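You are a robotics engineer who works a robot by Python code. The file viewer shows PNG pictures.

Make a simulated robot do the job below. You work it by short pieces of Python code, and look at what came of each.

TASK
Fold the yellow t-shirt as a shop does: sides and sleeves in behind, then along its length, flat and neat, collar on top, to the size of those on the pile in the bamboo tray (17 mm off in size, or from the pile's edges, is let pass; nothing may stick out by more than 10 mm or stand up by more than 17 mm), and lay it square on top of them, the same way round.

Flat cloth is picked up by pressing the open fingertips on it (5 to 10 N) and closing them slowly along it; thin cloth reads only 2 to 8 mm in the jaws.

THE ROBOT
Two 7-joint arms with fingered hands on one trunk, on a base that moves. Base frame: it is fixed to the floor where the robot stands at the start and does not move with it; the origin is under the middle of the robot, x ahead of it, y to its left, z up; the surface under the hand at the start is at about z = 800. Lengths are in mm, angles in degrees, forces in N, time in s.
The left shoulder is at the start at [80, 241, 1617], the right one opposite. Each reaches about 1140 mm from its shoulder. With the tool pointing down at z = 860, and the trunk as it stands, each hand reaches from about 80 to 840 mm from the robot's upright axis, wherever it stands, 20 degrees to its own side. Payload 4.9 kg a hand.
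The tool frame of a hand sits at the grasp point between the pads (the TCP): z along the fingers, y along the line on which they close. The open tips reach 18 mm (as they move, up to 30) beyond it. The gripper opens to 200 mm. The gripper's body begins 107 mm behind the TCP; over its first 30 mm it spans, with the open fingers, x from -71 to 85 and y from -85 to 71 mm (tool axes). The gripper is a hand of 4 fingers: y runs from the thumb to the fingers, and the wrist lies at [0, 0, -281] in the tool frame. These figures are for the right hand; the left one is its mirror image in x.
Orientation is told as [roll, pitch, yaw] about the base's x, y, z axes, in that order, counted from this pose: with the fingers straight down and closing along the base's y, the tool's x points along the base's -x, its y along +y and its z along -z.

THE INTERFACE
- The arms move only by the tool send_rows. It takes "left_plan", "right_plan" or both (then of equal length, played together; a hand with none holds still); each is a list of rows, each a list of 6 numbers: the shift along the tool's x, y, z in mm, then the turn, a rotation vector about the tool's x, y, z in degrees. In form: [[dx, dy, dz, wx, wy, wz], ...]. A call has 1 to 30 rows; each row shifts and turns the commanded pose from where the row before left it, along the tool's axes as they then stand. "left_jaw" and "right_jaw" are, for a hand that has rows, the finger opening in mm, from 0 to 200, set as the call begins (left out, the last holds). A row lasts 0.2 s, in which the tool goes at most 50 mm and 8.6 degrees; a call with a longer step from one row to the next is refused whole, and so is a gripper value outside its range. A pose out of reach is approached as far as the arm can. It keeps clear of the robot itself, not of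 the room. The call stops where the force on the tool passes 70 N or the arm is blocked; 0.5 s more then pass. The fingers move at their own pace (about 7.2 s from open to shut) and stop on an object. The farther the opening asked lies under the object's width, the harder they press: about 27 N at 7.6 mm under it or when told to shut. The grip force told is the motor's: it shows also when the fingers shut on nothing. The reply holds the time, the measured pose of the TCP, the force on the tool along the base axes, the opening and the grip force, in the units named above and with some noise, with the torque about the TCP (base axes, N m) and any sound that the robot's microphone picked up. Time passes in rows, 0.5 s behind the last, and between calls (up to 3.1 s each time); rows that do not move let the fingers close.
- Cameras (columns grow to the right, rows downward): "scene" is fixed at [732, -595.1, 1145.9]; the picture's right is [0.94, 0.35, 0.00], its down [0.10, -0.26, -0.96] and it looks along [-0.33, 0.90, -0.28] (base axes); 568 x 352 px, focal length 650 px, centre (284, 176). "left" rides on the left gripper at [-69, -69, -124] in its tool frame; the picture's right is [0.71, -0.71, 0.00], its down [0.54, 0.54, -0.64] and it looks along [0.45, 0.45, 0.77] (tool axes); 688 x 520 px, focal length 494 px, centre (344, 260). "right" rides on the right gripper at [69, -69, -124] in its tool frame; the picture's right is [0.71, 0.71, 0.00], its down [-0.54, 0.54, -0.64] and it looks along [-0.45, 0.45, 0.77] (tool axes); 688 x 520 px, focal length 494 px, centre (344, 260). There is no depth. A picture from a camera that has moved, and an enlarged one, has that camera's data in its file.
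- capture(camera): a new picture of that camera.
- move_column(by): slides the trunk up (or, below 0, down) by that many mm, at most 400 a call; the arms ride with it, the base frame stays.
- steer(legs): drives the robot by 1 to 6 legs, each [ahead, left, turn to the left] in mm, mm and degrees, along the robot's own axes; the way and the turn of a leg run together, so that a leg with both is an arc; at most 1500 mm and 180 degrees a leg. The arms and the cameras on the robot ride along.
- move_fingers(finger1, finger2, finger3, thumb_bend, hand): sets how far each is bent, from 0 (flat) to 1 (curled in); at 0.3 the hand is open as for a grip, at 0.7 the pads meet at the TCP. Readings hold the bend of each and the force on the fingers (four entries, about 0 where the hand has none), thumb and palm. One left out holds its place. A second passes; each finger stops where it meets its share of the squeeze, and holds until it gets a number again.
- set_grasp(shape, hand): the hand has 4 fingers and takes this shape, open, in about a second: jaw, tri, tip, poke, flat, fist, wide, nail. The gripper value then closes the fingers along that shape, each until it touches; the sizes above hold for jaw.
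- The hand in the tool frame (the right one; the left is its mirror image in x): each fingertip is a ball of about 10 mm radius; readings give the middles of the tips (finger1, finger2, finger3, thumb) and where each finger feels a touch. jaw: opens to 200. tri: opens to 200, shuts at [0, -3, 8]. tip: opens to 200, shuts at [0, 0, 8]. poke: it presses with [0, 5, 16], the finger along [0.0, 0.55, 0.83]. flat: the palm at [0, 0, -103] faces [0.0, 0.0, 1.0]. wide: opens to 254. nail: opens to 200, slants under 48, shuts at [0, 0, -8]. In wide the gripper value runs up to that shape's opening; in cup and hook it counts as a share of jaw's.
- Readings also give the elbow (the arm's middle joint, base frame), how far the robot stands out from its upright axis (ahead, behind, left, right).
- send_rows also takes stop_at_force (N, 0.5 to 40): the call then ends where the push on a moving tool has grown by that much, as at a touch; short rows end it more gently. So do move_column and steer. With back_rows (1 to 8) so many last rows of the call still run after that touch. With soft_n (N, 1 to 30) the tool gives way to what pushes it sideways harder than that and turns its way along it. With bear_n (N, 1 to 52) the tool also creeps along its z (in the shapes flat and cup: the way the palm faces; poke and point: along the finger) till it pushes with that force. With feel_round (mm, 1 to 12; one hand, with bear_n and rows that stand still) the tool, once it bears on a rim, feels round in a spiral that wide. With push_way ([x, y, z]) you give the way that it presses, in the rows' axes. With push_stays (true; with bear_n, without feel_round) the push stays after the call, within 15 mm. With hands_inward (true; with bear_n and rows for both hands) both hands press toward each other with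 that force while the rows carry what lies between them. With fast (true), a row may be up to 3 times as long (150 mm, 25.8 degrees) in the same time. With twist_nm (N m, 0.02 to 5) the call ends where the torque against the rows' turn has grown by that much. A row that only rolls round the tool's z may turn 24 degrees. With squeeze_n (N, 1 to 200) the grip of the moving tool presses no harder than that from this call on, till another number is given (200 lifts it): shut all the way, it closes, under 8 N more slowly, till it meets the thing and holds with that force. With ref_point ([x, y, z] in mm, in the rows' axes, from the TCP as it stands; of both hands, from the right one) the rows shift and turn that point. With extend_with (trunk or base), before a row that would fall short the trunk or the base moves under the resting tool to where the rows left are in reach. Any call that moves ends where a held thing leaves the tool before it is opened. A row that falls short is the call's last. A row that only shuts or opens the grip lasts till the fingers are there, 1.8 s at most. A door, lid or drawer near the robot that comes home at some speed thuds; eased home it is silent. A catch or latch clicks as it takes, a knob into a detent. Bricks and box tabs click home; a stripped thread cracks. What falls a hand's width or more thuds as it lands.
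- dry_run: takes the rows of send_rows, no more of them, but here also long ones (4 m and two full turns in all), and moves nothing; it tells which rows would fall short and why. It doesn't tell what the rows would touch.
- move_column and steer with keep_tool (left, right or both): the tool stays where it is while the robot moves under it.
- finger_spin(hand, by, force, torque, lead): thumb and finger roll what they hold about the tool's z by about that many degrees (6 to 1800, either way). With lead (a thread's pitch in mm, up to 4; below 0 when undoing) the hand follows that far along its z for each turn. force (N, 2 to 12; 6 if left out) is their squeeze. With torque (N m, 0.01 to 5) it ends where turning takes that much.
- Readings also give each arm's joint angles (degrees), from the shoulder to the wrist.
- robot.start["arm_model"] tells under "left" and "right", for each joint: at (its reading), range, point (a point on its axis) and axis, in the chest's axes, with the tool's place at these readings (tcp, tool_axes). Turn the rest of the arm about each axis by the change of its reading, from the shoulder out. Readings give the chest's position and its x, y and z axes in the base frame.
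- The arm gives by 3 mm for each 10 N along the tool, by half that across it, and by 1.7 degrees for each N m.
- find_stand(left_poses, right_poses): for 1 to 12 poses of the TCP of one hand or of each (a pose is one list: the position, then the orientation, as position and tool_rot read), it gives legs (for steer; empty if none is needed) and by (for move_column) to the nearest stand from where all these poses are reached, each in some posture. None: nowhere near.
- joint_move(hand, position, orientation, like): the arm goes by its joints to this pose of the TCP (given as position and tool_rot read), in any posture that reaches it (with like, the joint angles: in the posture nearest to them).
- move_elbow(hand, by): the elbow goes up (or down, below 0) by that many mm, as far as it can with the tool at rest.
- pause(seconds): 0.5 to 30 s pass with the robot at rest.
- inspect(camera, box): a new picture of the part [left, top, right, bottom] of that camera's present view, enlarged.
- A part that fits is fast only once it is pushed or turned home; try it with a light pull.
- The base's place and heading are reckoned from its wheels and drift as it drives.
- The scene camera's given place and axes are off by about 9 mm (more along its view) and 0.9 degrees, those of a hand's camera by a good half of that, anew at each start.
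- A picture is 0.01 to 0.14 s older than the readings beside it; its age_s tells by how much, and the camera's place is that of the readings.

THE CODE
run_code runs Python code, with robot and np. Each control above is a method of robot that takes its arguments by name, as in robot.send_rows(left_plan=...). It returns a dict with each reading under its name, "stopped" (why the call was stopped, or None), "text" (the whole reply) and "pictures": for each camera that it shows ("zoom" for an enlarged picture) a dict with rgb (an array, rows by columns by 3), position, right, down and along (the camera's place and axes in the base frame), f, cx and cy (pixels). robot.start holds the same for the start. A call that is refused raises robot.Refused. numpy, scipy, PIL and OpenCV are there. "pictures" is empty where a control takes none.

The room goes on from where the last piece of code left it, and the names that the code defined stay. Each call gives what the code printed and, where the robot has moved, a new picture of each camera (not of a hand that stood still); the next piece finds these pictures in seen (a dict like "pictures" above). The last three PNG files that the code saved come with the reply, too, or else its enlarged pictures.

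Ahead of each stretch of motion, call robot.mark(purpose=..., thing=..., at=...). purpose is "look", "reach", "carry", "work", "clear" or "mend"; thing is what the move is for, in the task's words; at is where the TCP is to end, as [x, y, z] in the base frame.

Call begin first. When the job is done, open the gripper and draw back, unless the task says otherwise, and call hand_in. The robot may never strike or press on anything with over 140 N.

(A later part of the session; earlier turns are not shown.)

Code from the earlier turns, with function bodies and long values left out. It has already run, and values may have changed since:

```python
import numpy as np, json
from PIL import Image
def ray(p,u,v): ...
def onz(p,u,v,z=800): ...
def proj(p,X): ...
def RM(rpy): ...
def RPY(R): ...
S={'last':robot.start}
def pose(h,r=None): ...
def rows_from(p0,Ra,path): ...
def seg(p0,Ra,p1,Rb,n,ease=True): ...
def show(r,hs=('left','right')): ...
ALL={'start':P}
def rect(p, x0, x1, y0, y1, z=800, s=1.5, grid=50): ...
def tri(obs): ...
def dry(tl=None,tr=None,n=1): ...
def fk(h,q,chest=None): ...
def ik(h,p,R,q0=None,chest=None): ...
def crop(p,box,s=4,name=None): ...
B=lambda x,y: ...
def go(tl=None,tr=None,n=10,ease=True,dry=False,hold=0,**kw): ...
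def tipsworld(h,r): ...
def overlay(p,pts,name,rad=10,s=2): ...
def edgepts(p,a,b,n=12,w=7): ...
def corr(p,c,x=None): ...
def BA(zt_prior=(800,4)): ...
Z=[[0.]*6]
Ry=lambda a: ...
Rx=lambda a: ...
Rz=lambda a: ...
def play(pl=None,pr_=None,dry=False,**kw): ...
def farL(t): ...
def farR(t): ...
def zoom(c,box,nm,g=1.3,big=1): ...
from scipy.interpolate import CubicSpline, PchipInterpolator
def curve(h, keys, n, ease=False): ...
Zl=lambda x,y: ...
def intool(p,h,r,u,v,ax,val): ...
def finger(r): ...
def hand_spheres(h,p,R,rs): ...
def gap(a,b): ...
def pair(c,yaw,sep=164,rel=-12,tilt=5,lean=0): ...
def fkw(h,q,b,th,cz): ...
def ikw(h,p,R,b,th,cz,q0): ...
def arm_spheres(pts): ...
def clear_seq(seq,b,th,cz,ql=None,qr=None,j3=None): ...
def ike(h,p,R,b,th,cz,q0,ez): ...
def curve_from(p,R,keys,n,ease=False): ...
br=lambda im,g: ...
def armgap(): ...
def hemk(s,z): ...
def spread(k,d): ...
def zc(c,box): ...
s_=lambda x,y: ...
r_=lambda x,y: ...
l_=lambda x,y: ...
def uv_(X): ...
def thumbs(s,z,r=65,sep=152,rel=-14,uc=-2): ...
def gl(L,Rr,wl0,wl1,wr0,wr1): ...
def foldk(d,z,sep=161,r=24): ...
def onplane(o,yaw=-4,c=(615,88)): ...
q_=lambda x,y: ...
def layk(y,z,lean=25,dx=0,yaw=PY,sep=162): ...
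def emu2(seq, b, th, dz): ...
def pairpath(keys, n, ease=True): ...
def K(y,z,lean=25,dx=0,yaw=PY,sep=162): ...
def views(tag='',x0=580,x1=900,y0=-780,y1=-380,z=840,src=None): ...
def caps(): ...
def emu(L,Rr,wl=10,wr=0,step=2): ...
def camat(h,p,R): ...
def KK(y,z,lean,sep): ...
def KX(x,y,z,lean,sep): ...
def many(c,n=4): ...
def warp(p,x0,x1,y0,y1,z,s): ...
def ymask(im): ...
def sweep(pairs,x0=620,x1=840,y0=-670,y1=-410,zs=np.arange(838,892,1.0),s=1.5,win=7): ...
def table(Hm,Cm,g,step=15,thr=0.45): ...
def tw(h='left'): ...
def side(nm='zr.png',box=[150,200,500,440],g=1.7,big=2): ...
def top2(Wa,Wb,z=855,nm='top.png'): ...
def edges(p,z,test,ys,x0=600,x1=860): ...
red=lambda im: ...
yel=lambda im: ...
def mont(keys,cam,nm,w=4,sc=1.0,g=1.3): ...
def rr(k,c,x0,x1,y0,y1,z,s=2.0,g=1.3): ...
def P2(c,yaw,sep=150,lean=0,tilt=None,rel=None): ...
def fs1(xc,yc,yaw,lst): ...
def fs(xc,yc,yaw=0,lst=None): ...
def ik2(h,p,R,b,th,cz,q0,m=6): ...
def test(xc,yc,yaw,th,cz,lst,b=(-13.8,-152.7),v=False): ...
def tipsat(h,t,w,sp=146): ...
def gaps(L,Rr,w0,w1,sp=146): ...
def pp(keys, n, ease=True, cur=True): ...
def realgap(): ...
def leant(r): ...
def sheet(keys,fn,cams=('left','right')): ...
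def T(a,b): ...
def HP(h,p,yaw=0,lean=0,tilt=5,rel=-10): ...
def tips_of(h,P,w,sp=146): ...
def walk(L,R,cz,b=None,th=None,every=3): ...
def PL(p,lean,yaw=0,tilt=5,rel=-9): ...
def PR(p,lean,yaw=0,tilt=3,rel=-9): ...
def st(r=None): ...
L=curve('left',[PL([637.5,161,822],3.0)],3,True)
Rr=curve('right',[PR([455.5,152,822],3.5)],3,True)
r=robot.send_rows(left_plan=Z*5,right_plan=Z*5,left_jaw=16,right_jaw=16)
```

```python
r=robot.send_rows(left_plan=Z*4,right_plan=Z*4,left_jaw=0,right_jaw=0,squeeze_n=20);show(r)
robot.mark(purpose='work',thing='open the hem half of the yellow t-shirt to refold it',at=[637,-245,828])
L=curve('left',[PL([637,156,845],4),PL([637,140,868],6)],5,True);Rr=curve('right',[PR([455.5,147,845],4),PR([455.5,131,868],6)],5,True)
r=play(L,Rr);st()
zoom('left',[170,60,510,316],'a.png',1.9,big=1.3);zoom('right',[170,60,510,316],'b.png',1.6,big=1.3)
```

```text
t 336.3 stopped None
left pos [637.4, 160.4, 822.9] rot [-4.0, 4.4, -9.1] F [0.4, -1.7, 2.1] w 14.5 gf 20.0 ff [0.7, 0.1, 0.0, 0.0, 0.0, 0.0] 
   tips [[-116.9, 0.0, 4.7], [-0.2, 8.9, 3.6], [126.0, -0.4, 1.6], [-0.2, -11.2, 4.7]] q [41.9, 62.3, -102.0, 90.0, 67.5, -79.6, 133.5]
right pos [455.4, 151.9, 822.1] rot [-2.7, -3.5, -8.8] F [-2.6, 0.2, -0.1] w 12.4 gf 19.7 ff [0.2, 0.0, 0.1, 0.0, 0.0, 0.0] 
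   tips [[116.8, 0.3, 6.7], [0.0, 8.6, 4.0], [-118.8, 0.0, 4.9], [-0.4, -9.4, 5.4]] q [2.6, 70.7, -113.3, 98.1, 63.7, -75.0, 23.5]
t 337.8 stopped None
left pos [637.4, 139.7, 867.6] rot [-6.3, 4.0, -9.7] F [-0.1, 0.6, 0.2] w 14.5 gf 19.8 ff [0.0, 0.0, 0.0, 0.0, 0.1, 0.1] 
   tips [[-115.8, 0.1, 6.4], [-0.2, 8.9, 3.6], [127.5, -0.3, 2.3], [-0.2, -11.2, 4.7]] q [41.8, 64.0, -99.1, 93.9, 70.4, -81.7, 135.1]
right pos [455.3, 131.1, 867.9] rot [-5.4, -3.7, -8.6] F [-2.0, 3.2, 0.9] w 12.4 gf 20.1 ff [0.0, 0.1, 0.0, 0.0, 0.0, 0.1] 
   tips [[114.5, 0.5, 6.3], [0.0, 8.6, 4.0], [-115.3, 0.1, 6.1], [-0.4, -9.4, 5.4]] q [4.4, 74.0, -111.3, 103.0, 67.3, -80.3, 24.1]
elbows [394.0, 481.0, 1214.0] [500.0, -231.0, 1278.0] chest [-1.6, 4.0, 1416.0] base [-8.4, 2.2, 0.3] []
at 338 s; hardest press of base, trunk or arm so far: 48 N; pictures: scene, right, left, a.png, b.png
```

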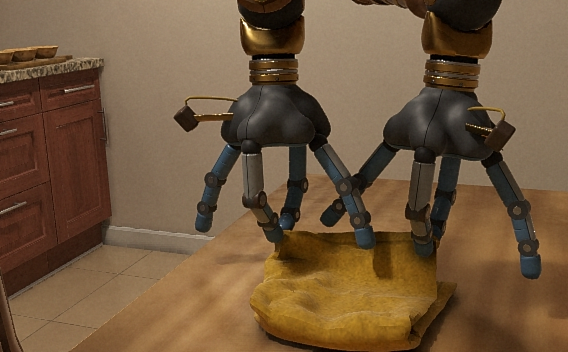

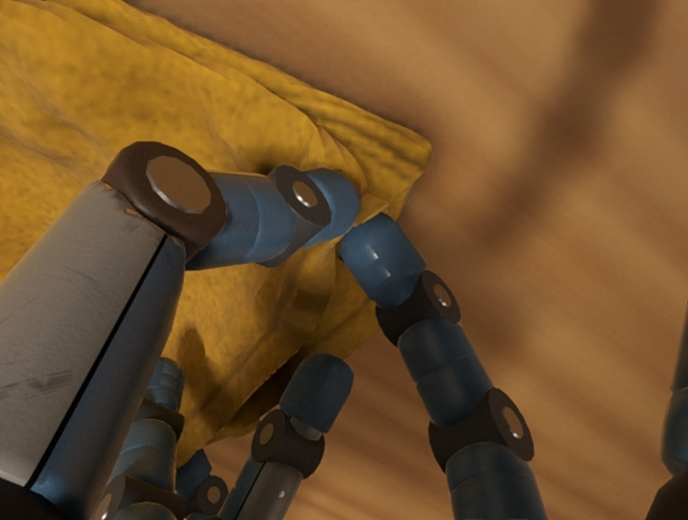

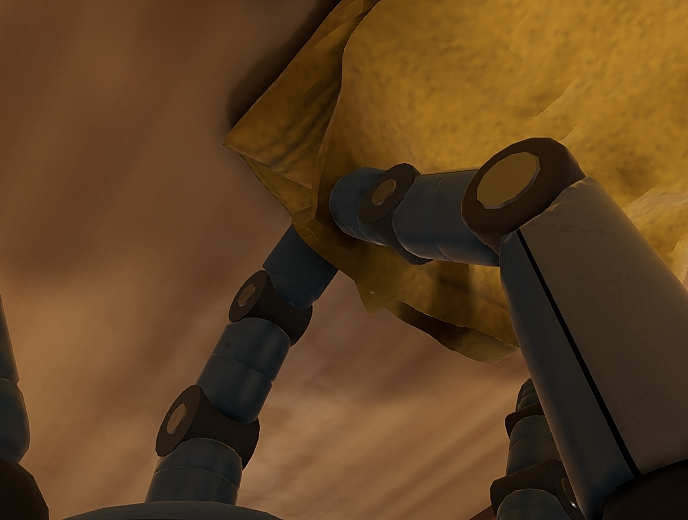

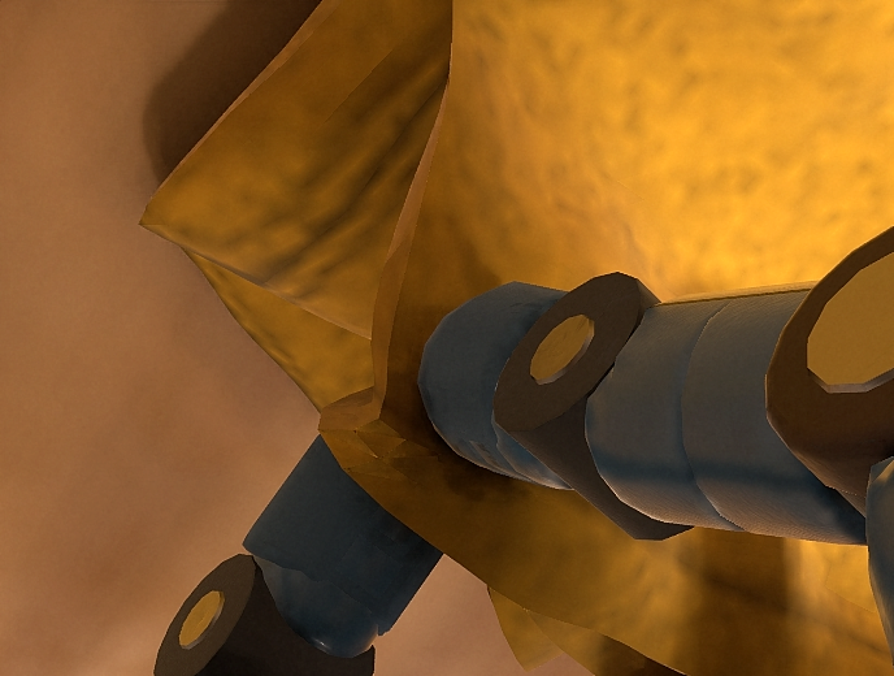

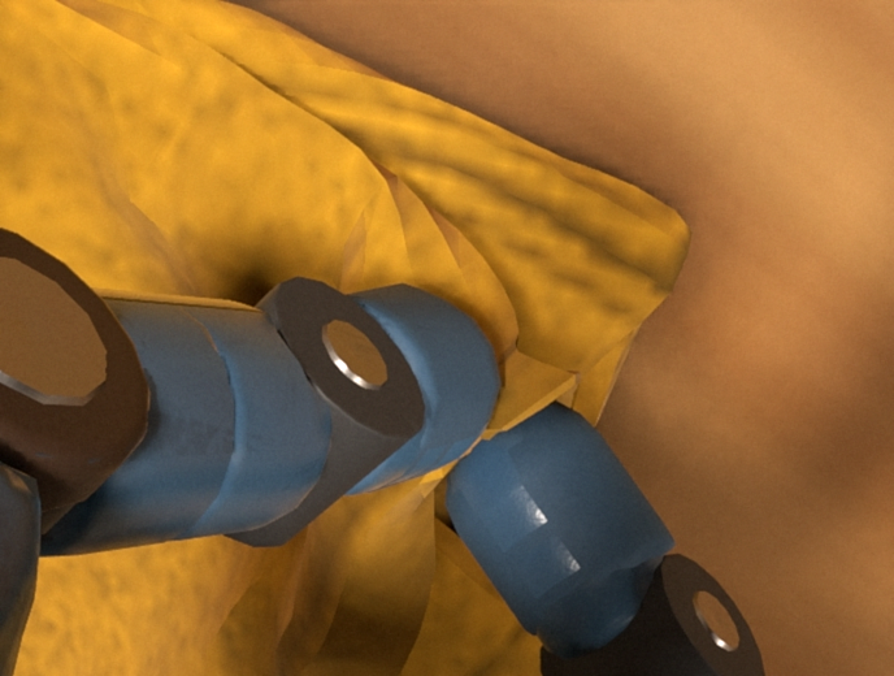

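```python
def two(keys,n,ease=True):
    # keys: [xL,yL,zL,xR,yR,zR,lean]
    pl,_=pose('left');pq,_=pose('right')
    K_=np.array(keys,float);t=np.arange(len(K_));f=CubicSpline(t,K_,bc_type='natural') if len(K_)>2 else (lambda s:K_[0]+(K_[1]-K_[0])*s)
    L=[];Rr=[]
    for i in range(1,n+1):
        s=i/n
        if ease: s=0.4*s+0.6*(3*s*s-2*s**3)
        k=f(s*t[-1]);L.append(PL(k[:3],k[6]));Rr.append(PR(k[3:6],k[6]))
    S['k2']=list(K_[-1]);return L,Rr
def here(lean): return [*pose('left')[0],*pose('right')[0],lean]
K2=lambda y,z,lean,dx=0,dy=8:[637+dx,y+dy/2,z,456+dx,y-dy/2,z,lean]
L,Rr=two([here(6),K2(65,925,4),K2(-25,960,-2),K2(-110,958,-8,dy=5),K2(-190,925,-13,dy=3)],18)
gaps(L,Rr,(6,6),(6,6),115)
r=play(L,Rr);st()
```

```text
gap [10, 10, 10, 10, 10, 10, 10, 10, 10, 9, 8, 7, 6, 6, 5, 5, 5, 5]
maxx 762 low [850, 851]
t 342.8 stopped None
left pos [636.9, -189.2, 925.1] rot [11.8, 6.9, -7.6] F [0.2, 0.6, 0.3] w 14.3 gf 19.9 ff [0.0, 0.0, 0.0, 0.0, 0.0, 0.0] 
   tips [[-115.8, 0.1, 6.4], [-0.6, 9.4, 5.4], [127.5, -0.3, 2.3], [-0.1, -11.1, 3.9]] q [-11.6, 72.1, -89.9, 57.3, 75.1, -93.9, 151.6]
right pos [455.3, -191.5, 925.3] rot [13.2, -0.8, -9.6] F [-1.9, -0.5, 0.7] w 12.2 gf 19.3 ff [0.0, 0.1, 0.1, 0.0, 0.0, 0.0] 
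   tips [[114.5, 0.5, 6.3], [0.1, 9.3, 4.5], [-115.3, 0.1, 6.1], [-0.4, -9.4, 5.4]] q [62.3, 85.4, -122.6, 132.6, 63.0, -56.9, -3.7]
elbows [480.0, 119.0, 1280.0] [312.0, -614.0, 1359.0] chest [-1.9, -1.3, 1417.5] base [-8.4, 2.2, 0.3] []
at 343 s; hardest press of base, trunk or arm so far: 48 N; pictures: scene, right, left
```

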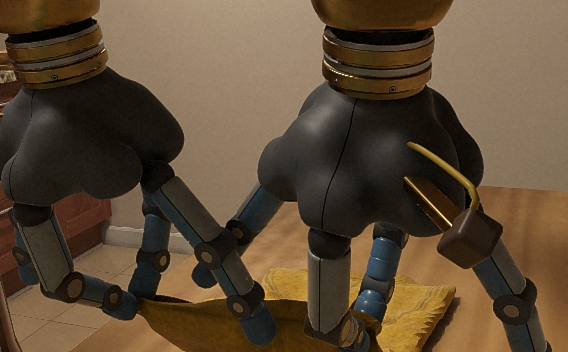

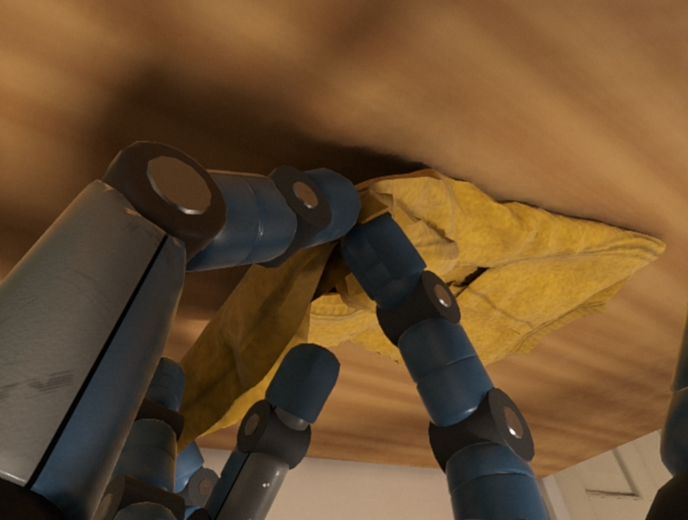

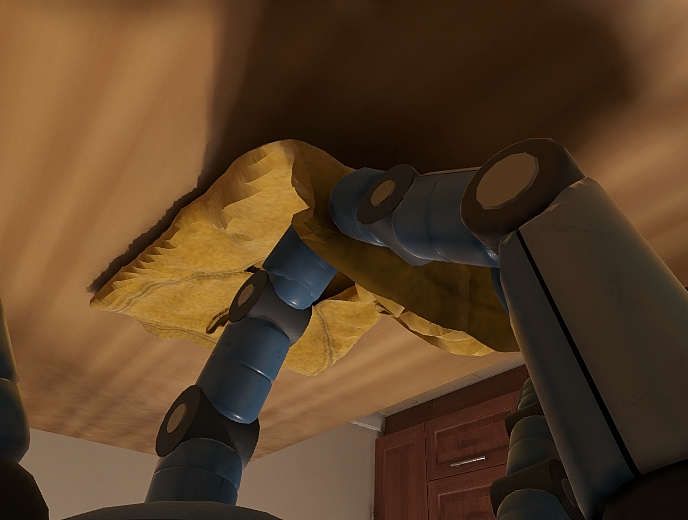

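```python
L,Rr=two([here(-13),K2(-238,893,-13,dy=6)],6)
r=play(L,Rr)
if r:
    r=robot.move_column(by=-55);show(r);st()
    L,Rr=two([here(-13),K2(-260,829,-13,dy=6)],5)
    gaps(L,Rr,(6,6),(6,6),115)
    r=play(L,Rr)
    if r: st()
```

```text
t 348.1 stopped None
left pos [637.2, -234.5, 893.2] rot [12.5, 6.8, -8.0] F [-1.0, -0.1, 0.6] w 14.3 gf 20.1 ff [0.0, 0.1, 0.0, 0.0, 0.0, 0.0] 
   tips [[-115.8, 0.1, 6.4], [-0.6, 9.4, 5.4], [127.5, -0.3, 2.3], [-0.1, -11.1, 3.9]] q [-22.0, 71.0, -88.3, 41.6, 74.5, -91.0, 146.1]
right pos [455.9, -241.3, 892.3] rot [13.5, -1.2, -9.6] F [-2.6, 0.1, 1.8] w 12.2 gf 19.5 ff [0.1, 0.0, 0.0, 0.1, 0.0, 0.0] 
   tips [[114.5, 0.5, 6.3], [0.1, 9.3, 4.5], [-115.3, 0.1, 6.1], [-0.4, -9.4, 5.4]] q [67.2, 86.0, -127.2, 129.4, 62.4, -51.6, -10.8]
t 349.4 stopped None
left pos [636.7, -234.7, 838.7] rot [12.5, 6.8, -8.0] F [-0.1, 0.0, 0.5] w 14.3 gf 20.0 ff [0.0, 0.0, 0.0, 0.1, 0.1, 0.0] 
   tips [[-115.8, 0.1, 6.4], [-0.6, 9.4, 5.4], [127.5, -0.3, 2.3], [-0.1, -11.1, 3.9]] q [-22.2, 71.3, -89.5, 41.3, 75.6, -90.3, 146.1]
right pos [455.8, -240.8, 838.0] rot [13.5, -1.2, -9.6] F [-1.9, 1.5, 1.5] w 12.2 gf 19.6 ff [0.0, 0.1, 0.0, 0.0, 0.0, 0.0] 
   tips [[114.5, 0.5, 6.3], [0.1, 9.3, 4.5], [-115.3, 0.1, 6.1], [-0.4, -9.4, 5.4]] q [67.1, 85.9, -127.3, 129.3, 62.2, -51.6, -10.7]
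elbows [448.0, 47.0, 1221.0] [278.0, -634.0, 1306.0] chest [-2.6, -1.5, 1363.1] base [-8.4, 2.2, 0.3] []
gap [8, 8, 7, 7, 7]
maxx 762 low [799, 807]
t 351.9 stopped None
left pos [637.6, -257.1, 828.3] rot [12.2, 6.7, -7.4] F [-0.4, -0.2, 1.7] w 14.3 gf 19.7 ff [0.8, 0.0, 0.0, 0.0, 0.0, 0.1] 
   tips [[-115.8, 0.1, 6.4], [-0.6, 9.4, 5.4], [127.5, -0.3, 2.3], [-0.1, -11.1, 3.9]] q [-28.4, 71.1, -87.8, 30.8, 76.0, -88.4, 142.3]
right pos [456.4, -263.3, 829.1] rot [13.3, -0.7, -9.1] F [-2.2, 2.1, 1.6] w 12.2 gf 20.1 ff [0.0, 0.1, 0.0, 0.0, 0.0, 0.0] 
   tips [[114.5, 0.5, 6.3], [0.1, 9.3, 4.5], [-115.3, 0.1, 6.1], [-0.4, -9.4, 5.4]] q [68.5, 86.8, -128.5, 127.5, 64.3, -49.7, -15.1]
elbows [424.0, 7.0, 1220.0] [268.0, -640.0, 1312.0] chest [-2.7, -2.1, 1363.1] base [-8.4, 2.2, 0.3] []
at 352 s; hardest press of base, trunk or arm so far: 48 N; pictures: scene, right, left
```

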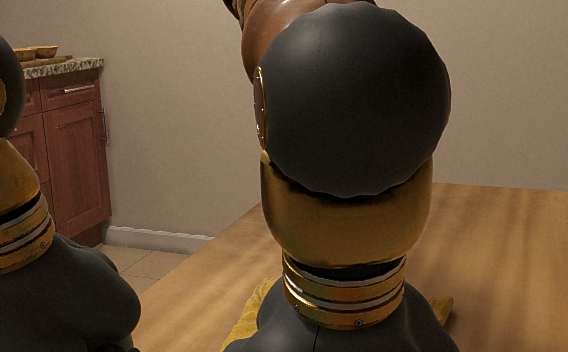

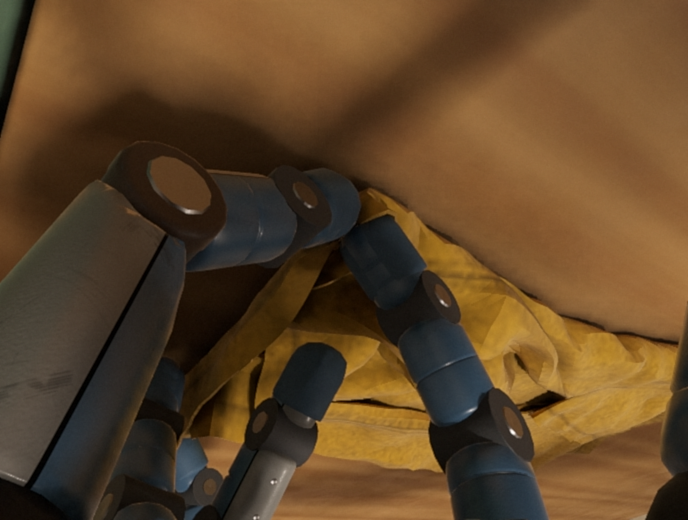

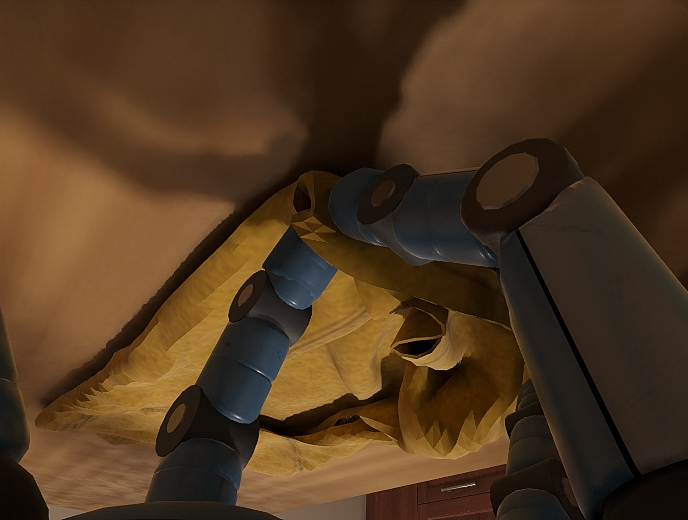

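```python
cl=corr(seen['left'],'left');cr=corr(seen['right'],'right')
print(onz(cl,37,421,807).round(),[onz(cl,*p,807).round().tolist() for p in [(100,378),(160,318),(230,230),(295,178)]])
print([onz(cr,*p,805).round().tolist() for p in [(410,208),(480,265),(560,318),(620,335),(675,345)]])
zoom('left',[250,220,590,476],'a.png',1.9,big=1.5);zoom('right',[340,200,688,463],'b.png',1.6,big=1.5)
```

```text
[673. 121. 807.] [[658.0, -17.0, 807.0], [656.0, -125.0, 807.0], [660.0, -213.0, 807.0], [655.0, -253.0, 807.0]]
[[451.0, -234.0, 805.0], [462.0, -182.0, 805.0], [473.0, -104.0, 805.0], [468.0, -49.0, 805.0], [458.0, 4.0, 805.0]]
at 352 s; hardest press of base, trunk or arm so far: 48 N; pictures: a.png, b.png
```

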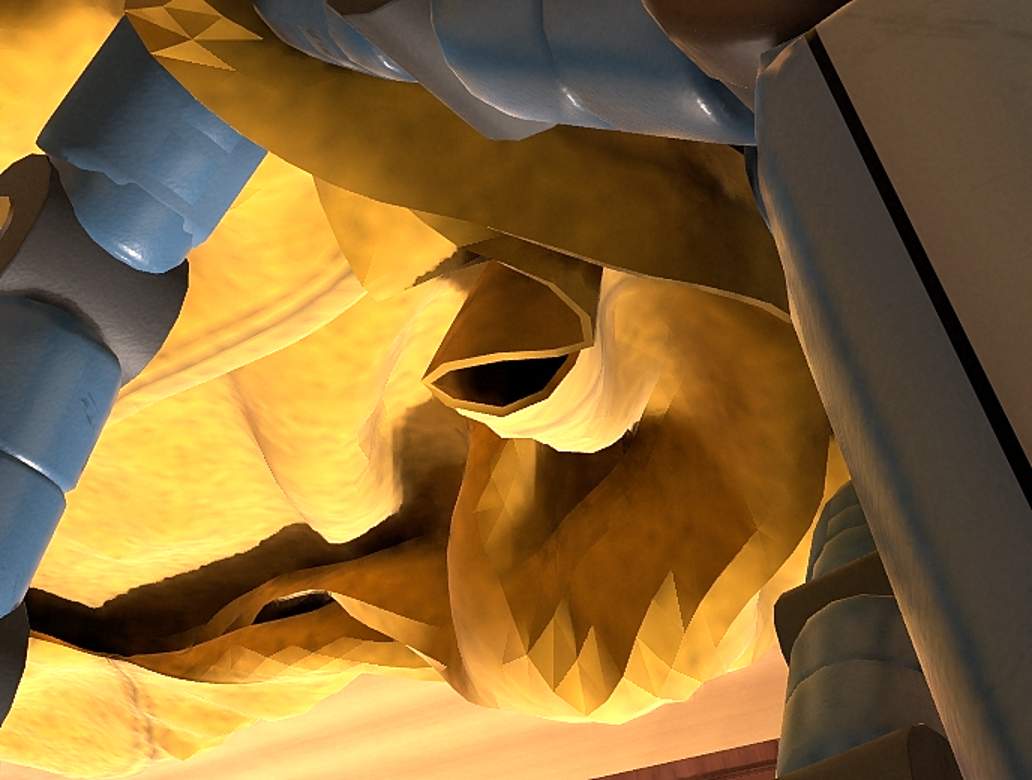

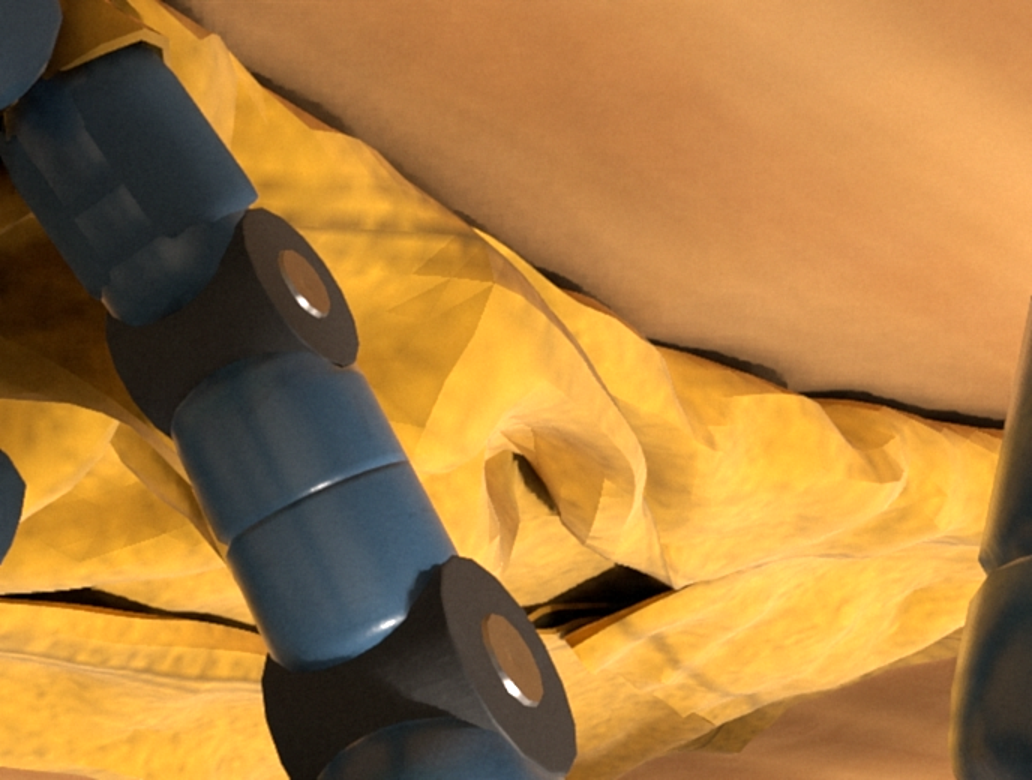

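```python
robot.mark(purpose='clear',thing='hem of the yellow t-shirt',at=[690,-160,1010])
h0=here(-13)
L,Rr=two([h0,K2(-272,828,-11,dy=6),K2(-288,845,-6,dy=4),[645,-280,885,448,-285,885,-2]],8,False)
L=[PL(h0[:3],-13)]*2+L;Rr=[PR(h0[3:6],-13)]*2+Rr
L+=curve_from(*L[-1],[PL([665,-225,965],0),PL([680,-160,1010],0)],8,False);Rr+=curve_from(*Rr[-1],[PR([440,-230,965],0),PR([440,-165,1010],0)],8,False)
gaps(L,Rr,(10,10),(40,40))
r=play(L,Rr,left_jaw=40,right_jaw=40)
if r: st()
```

```text
gap [9, 9, 9, 9, 9, 8, 7, 7, 7, 10, 13, 16, 18, 19, 19, 19, 19, 19]
maxx 836 low [804, 803]
t 356.9 stopped None
left pos [680.2, -158.4, 1009.3] rot [-0.9, 5.3, -9.3] F [-0.7, -1.6, -0.3] w 39.9 gf 0.1 ff [0.0, 0.1, 0.1, 0.0, 0.1, 0.0] 
   tips [[-146.7, -0.2, -12.9], [-0.1, 29.9, 7.8], [146.3, 0.5, -13.3], [-0.4, -29.6, 7.7]] q [1.0, 78.2, -82.0, 70.9, 81.0, -95.3, 149.4]
right pos [440.4, -163.9, 1009.6] rot [0.5, -3.1, -9.2] F [-2.7, -0.5, -2.1] w 40.3 gf 0.0 ff [0.0, 0.0, 0.1, 0.0, 0.1, 0.0] 
   tips [[146.0, -0.4, -13.1], [0.7, 29.7, 8.2], [-146.2, 0.4, -12.7], [0.0, -29.7, 8.2]] q [50.5, 99.8, -107.1, 141.8, 79.1, -71.9, 11.6]
elbows [510.0, 212.0, 1277.0] [386.0, -553.0, 1427.0] chest [-1.7, -0.1, 1362.2] base [-8.4, 2.2, 0.3] []
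at 357 s; hardest press of base, trunk or arm so far: 48 N; pictures: scene, right, left
```

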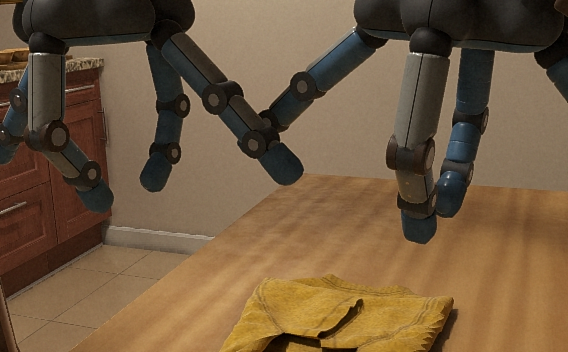

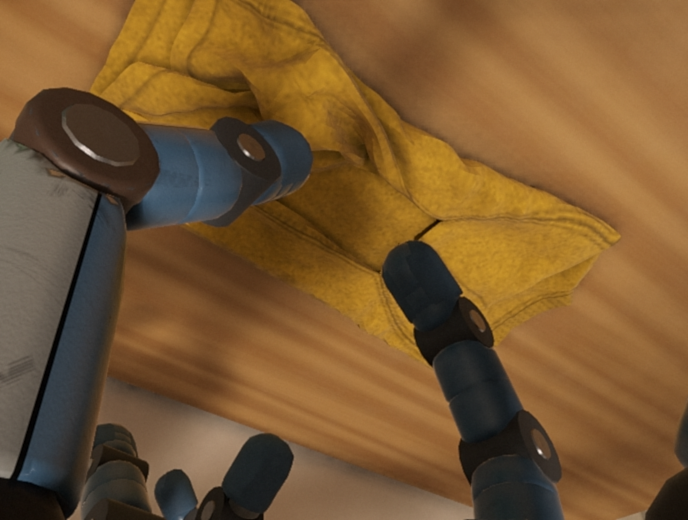

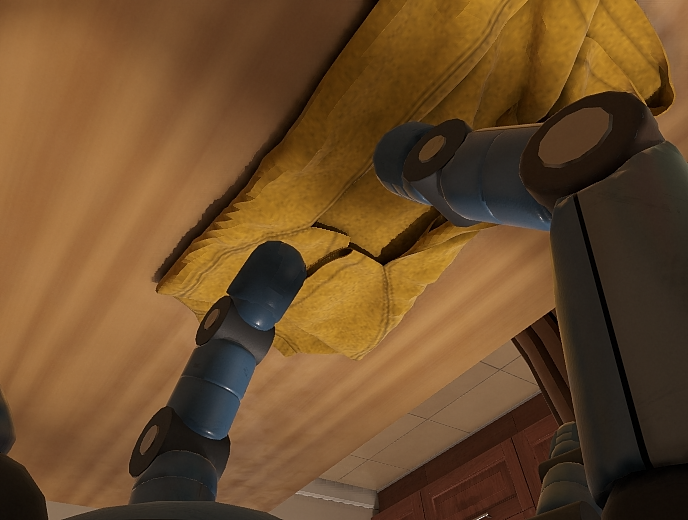

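```python
ALL['u1']=dict(seen)
A=views('',380,720,-300,200,808)
im=Image.open('top.png');print(im.size)
a=im.crop((0,0,1000,680));b=im.crop((1000,0,2000,680));o=Image.new('RGB',(1000,1360));o.paste(a,(0,0));o.paste(b,(0,680));o.save('top.png')
zoom('right',[80,0,420,256],'b.png',1.6,big=1.6);zoom('left',[400,0,688,218],'a.png',1.8,big=1.6)
```

```text
(2000, 680)
at 357 s; hardest press of base, trunk or arm so far: 48 N; pictures: top.png, b.png, a.png
```

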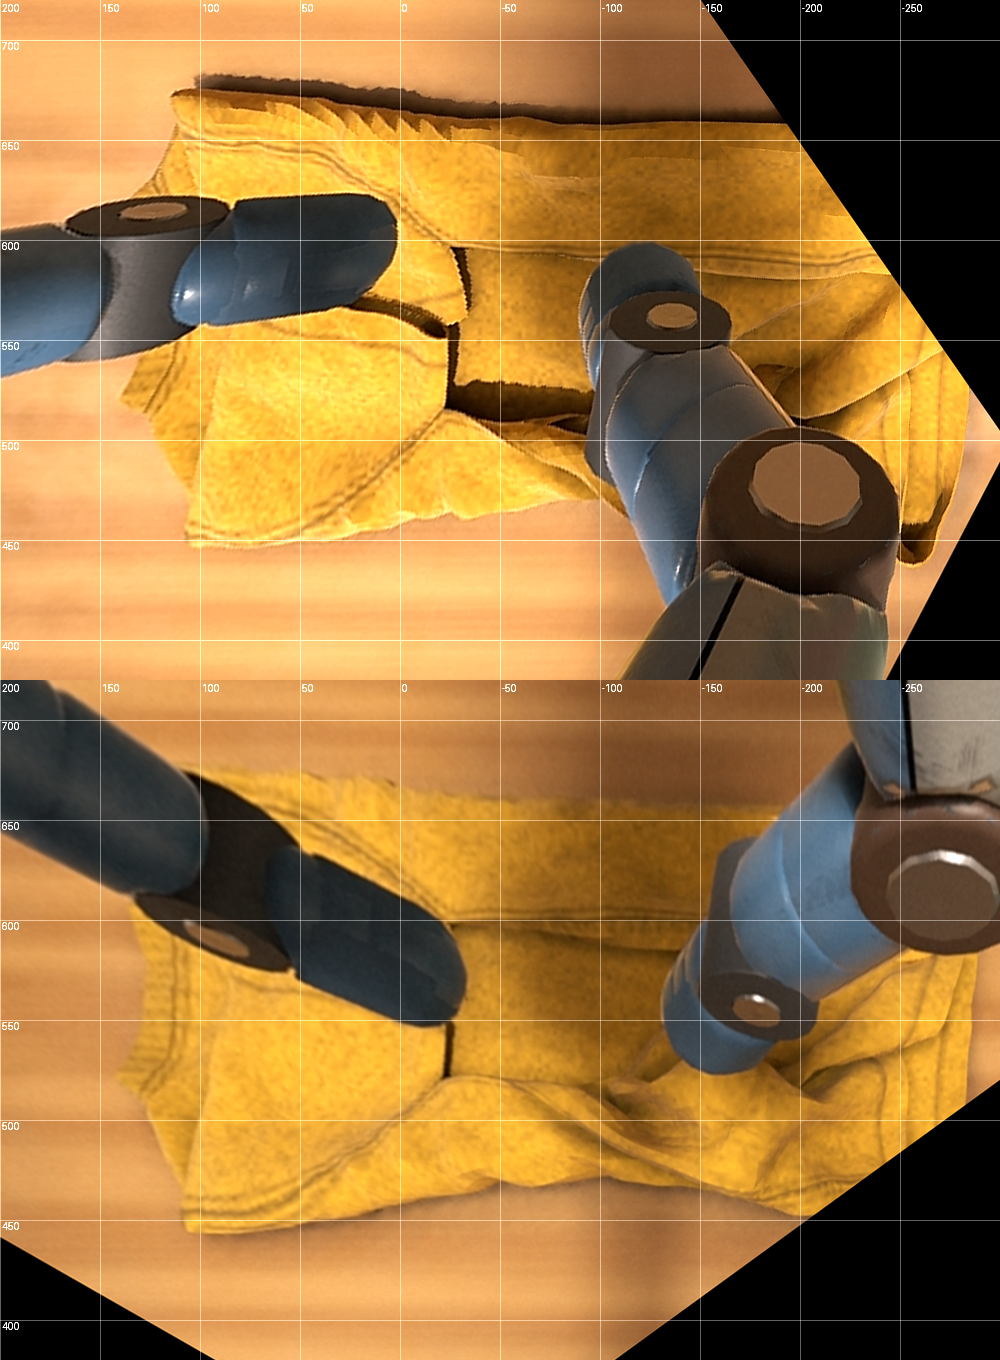

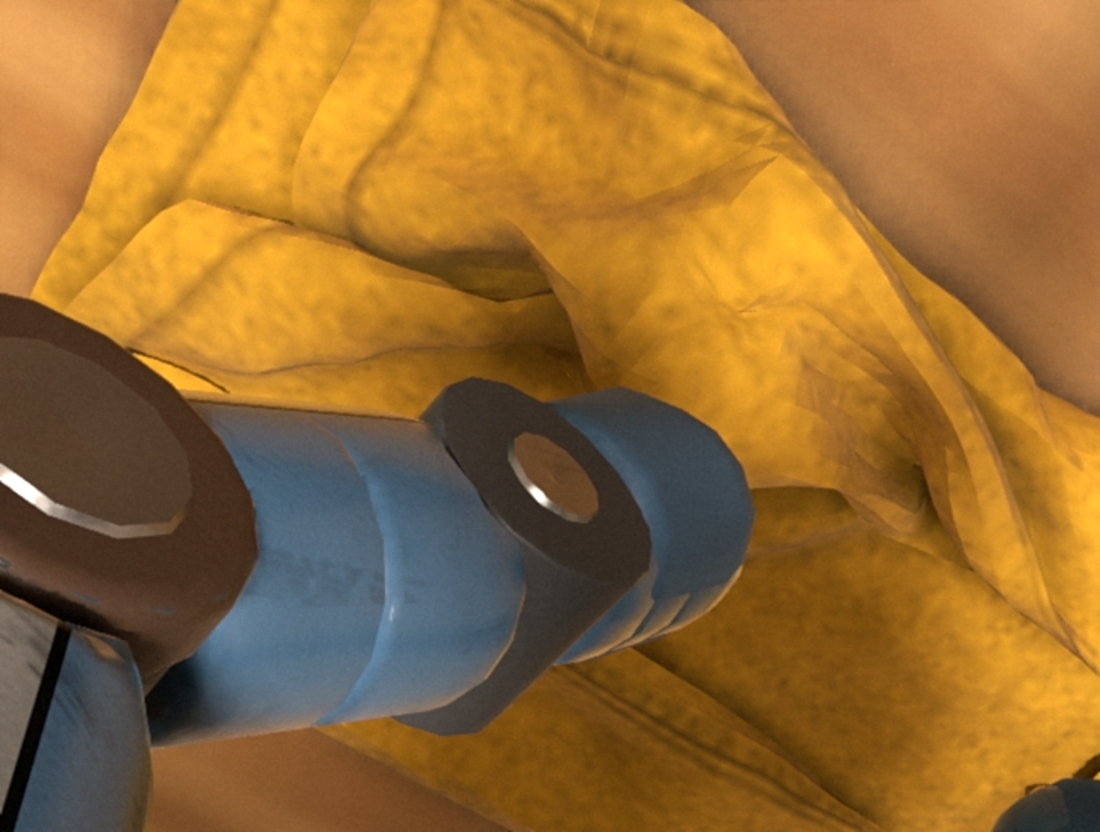

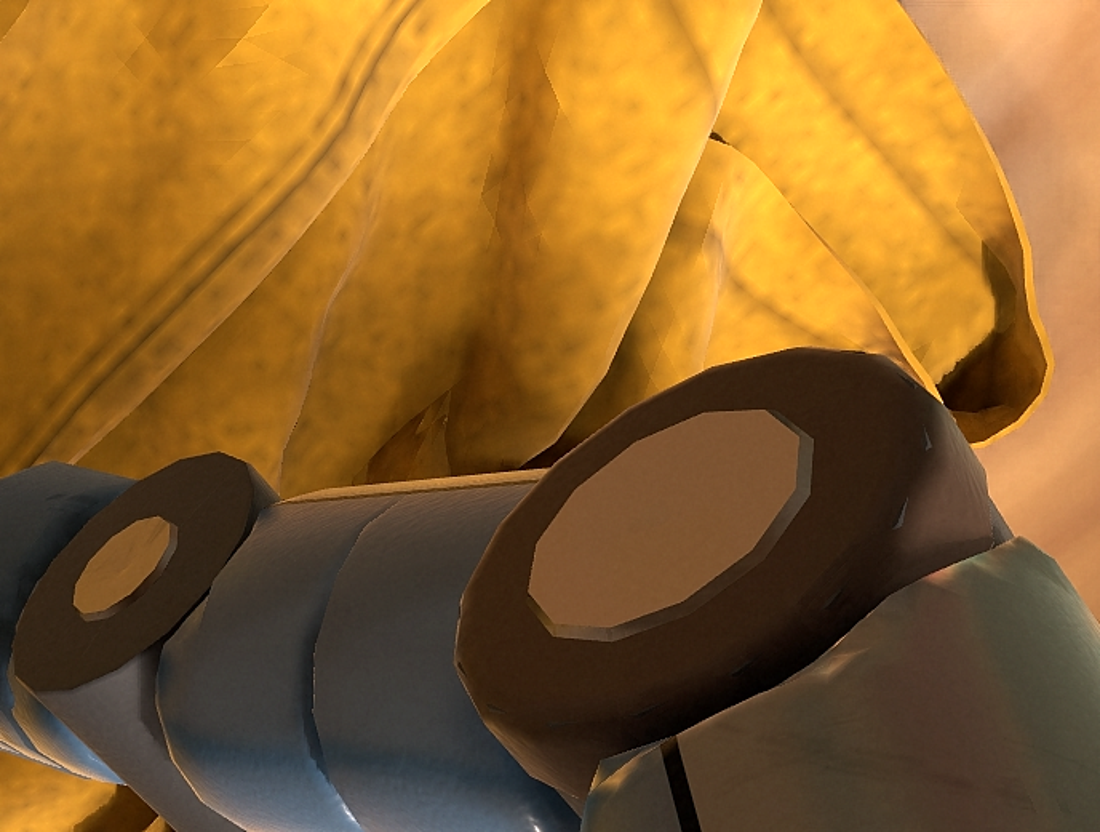

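```python
cs=corr(seen['scene'],'scene');print('table near edge',[onz(cs,*p,800).round().tolist() for p in [(298,176),(200,250),(100,338)]])
def V(p,yaw,Q=np.eye(3)): return (np.array(p,float),Q@RM([0,0,yaw]))
L=curve('left',[V([640,-40,985],-50),V([585,30,925],-90)],14,True);Rr=curve('right',[V([445,-250,935],-5)],14,True)
gaps(L,Rr,(40,40),(36,36));walk(L,Rr,1362,every=6)
robot.mark(purpose='reach',thing='near cuff and near hem corner of the yellow t-shirt',at=[565,30,826])
r=play(L,Rr,left_jaw=36,right_jaw=36)
if r: st()
```

```text
table near edge [[321.0, 598.0, 800.0], [315.0, 180.0, 800.0], [329.0, -79.0, 800.0]]
gap [42, 51, 44, 48, 63, 85, 103, 100, 95, 96, 101, 109, 117, 124]
maxx 831 low [906, 916]
0 l e0 elb[510, 220, 1275] q[2, 78, -83, 72, 81, -95, 146] r e0 elb[383, -557, 1424] q[51, 99, -108, 141, 79, -71, 10] 179
6 l e0 elb[495, 349, 1261] q[19, 77, -89, 95, 77, -92, 115] r e0 elb[356, -583, 1410] q[56, 98, -113, 139, 76, -69, 2] 193
12 l e0 elb[467, 420, 1246] q[29, 75, -98, 106, 74, -87, 82] r e0 elb[332, -603, 1398] q[60, 97, -118, 136, 74, -66, -6] 210
13 l e0 elb[464, 425, 1245] q[30, 75, -99, 107, 74, -86, 78] r e0 elb[330, -605, 1397] q[60, 97, -118, 136, 74, -66, -7] 218
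t 360.9 stopped None
left pos [584.1, 28.0, 924.8] rot [0.1, 0.0, -89.7] F [0.7, -1.1, 0.1] w 36.8 gf 0.0 ff [0.0, 0.0, 0.0, 0.1, 0.1, 0.0] 
   tips [[-144.1, 0.3, -11.0], [0.6, 27.3, 8.1], [146.3, 0.5, -13.3], [0.0, -28.3, 7.9]] q [30.1, 75.5, -98.6, 108.2, 73.3, -86.5, 79.7]
right pos [444.7, -251.3, 935.2] rot [0.1, 0.0, -5.1] F [-1.7, 2.1, 0.6] w 36.1 gf 0.1 ff [0.0, 0.0, 0.0, 0.0, 0.1, 0.1] 
   tips [[146.0, -0.4, -13.1], [-0.6, 27.7, 8.4], [-143.5, -0.5, -10.7], [-0.2, -28.0, 8.2]] q [60.5, 96.9, -118.0, 137.0, 73.3, -66.0, -6.3]
elbows [463.0, 427.0, 1244.0] [326.0, -608.0, 1397.0] chest [-2.4, 0.7, 1361.7] base [-8.4, 2.2, 0.3] []
at 361 s; hardest press of base, trunk or arm so far: 48 N; pictures: scene, right, left
```

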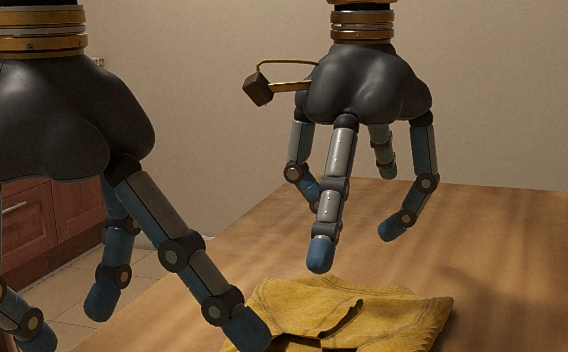

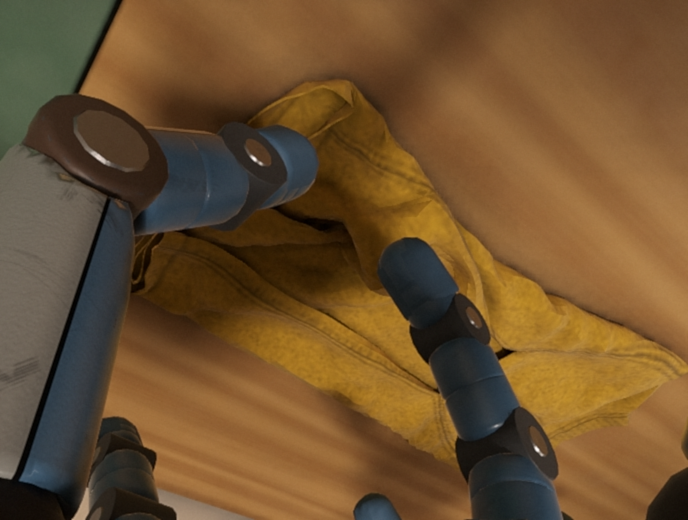

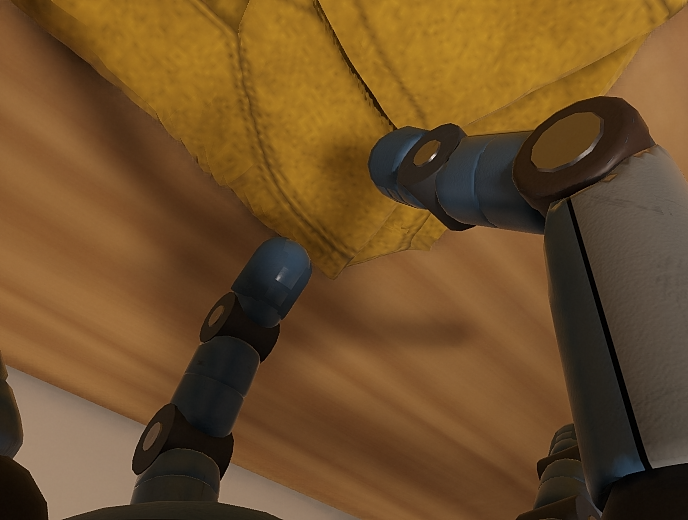

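```python
ALL['u2']=dict(seen)
A=views('',380,720,-320,180,812)
im=Image.open('top.png')
a=im.crop((0,0,1000,680));b=im.crop((1000,0,2000,680));o=Image.new('RGB',(1000,1360));o.paste(a,(0,0));o.paste(b,(0,680));o.save('top.png')
zb=zoom('right',[200,60,500,287],'b.png',1.6,big=1.7);za=zoom('scene',[220,255,470,352],'a.png',1.8,big=2)
```

```text
at 361 s; hardest press of base, trunk or arm so far: 48 N; pictures: top.png, b.png, a.png
```

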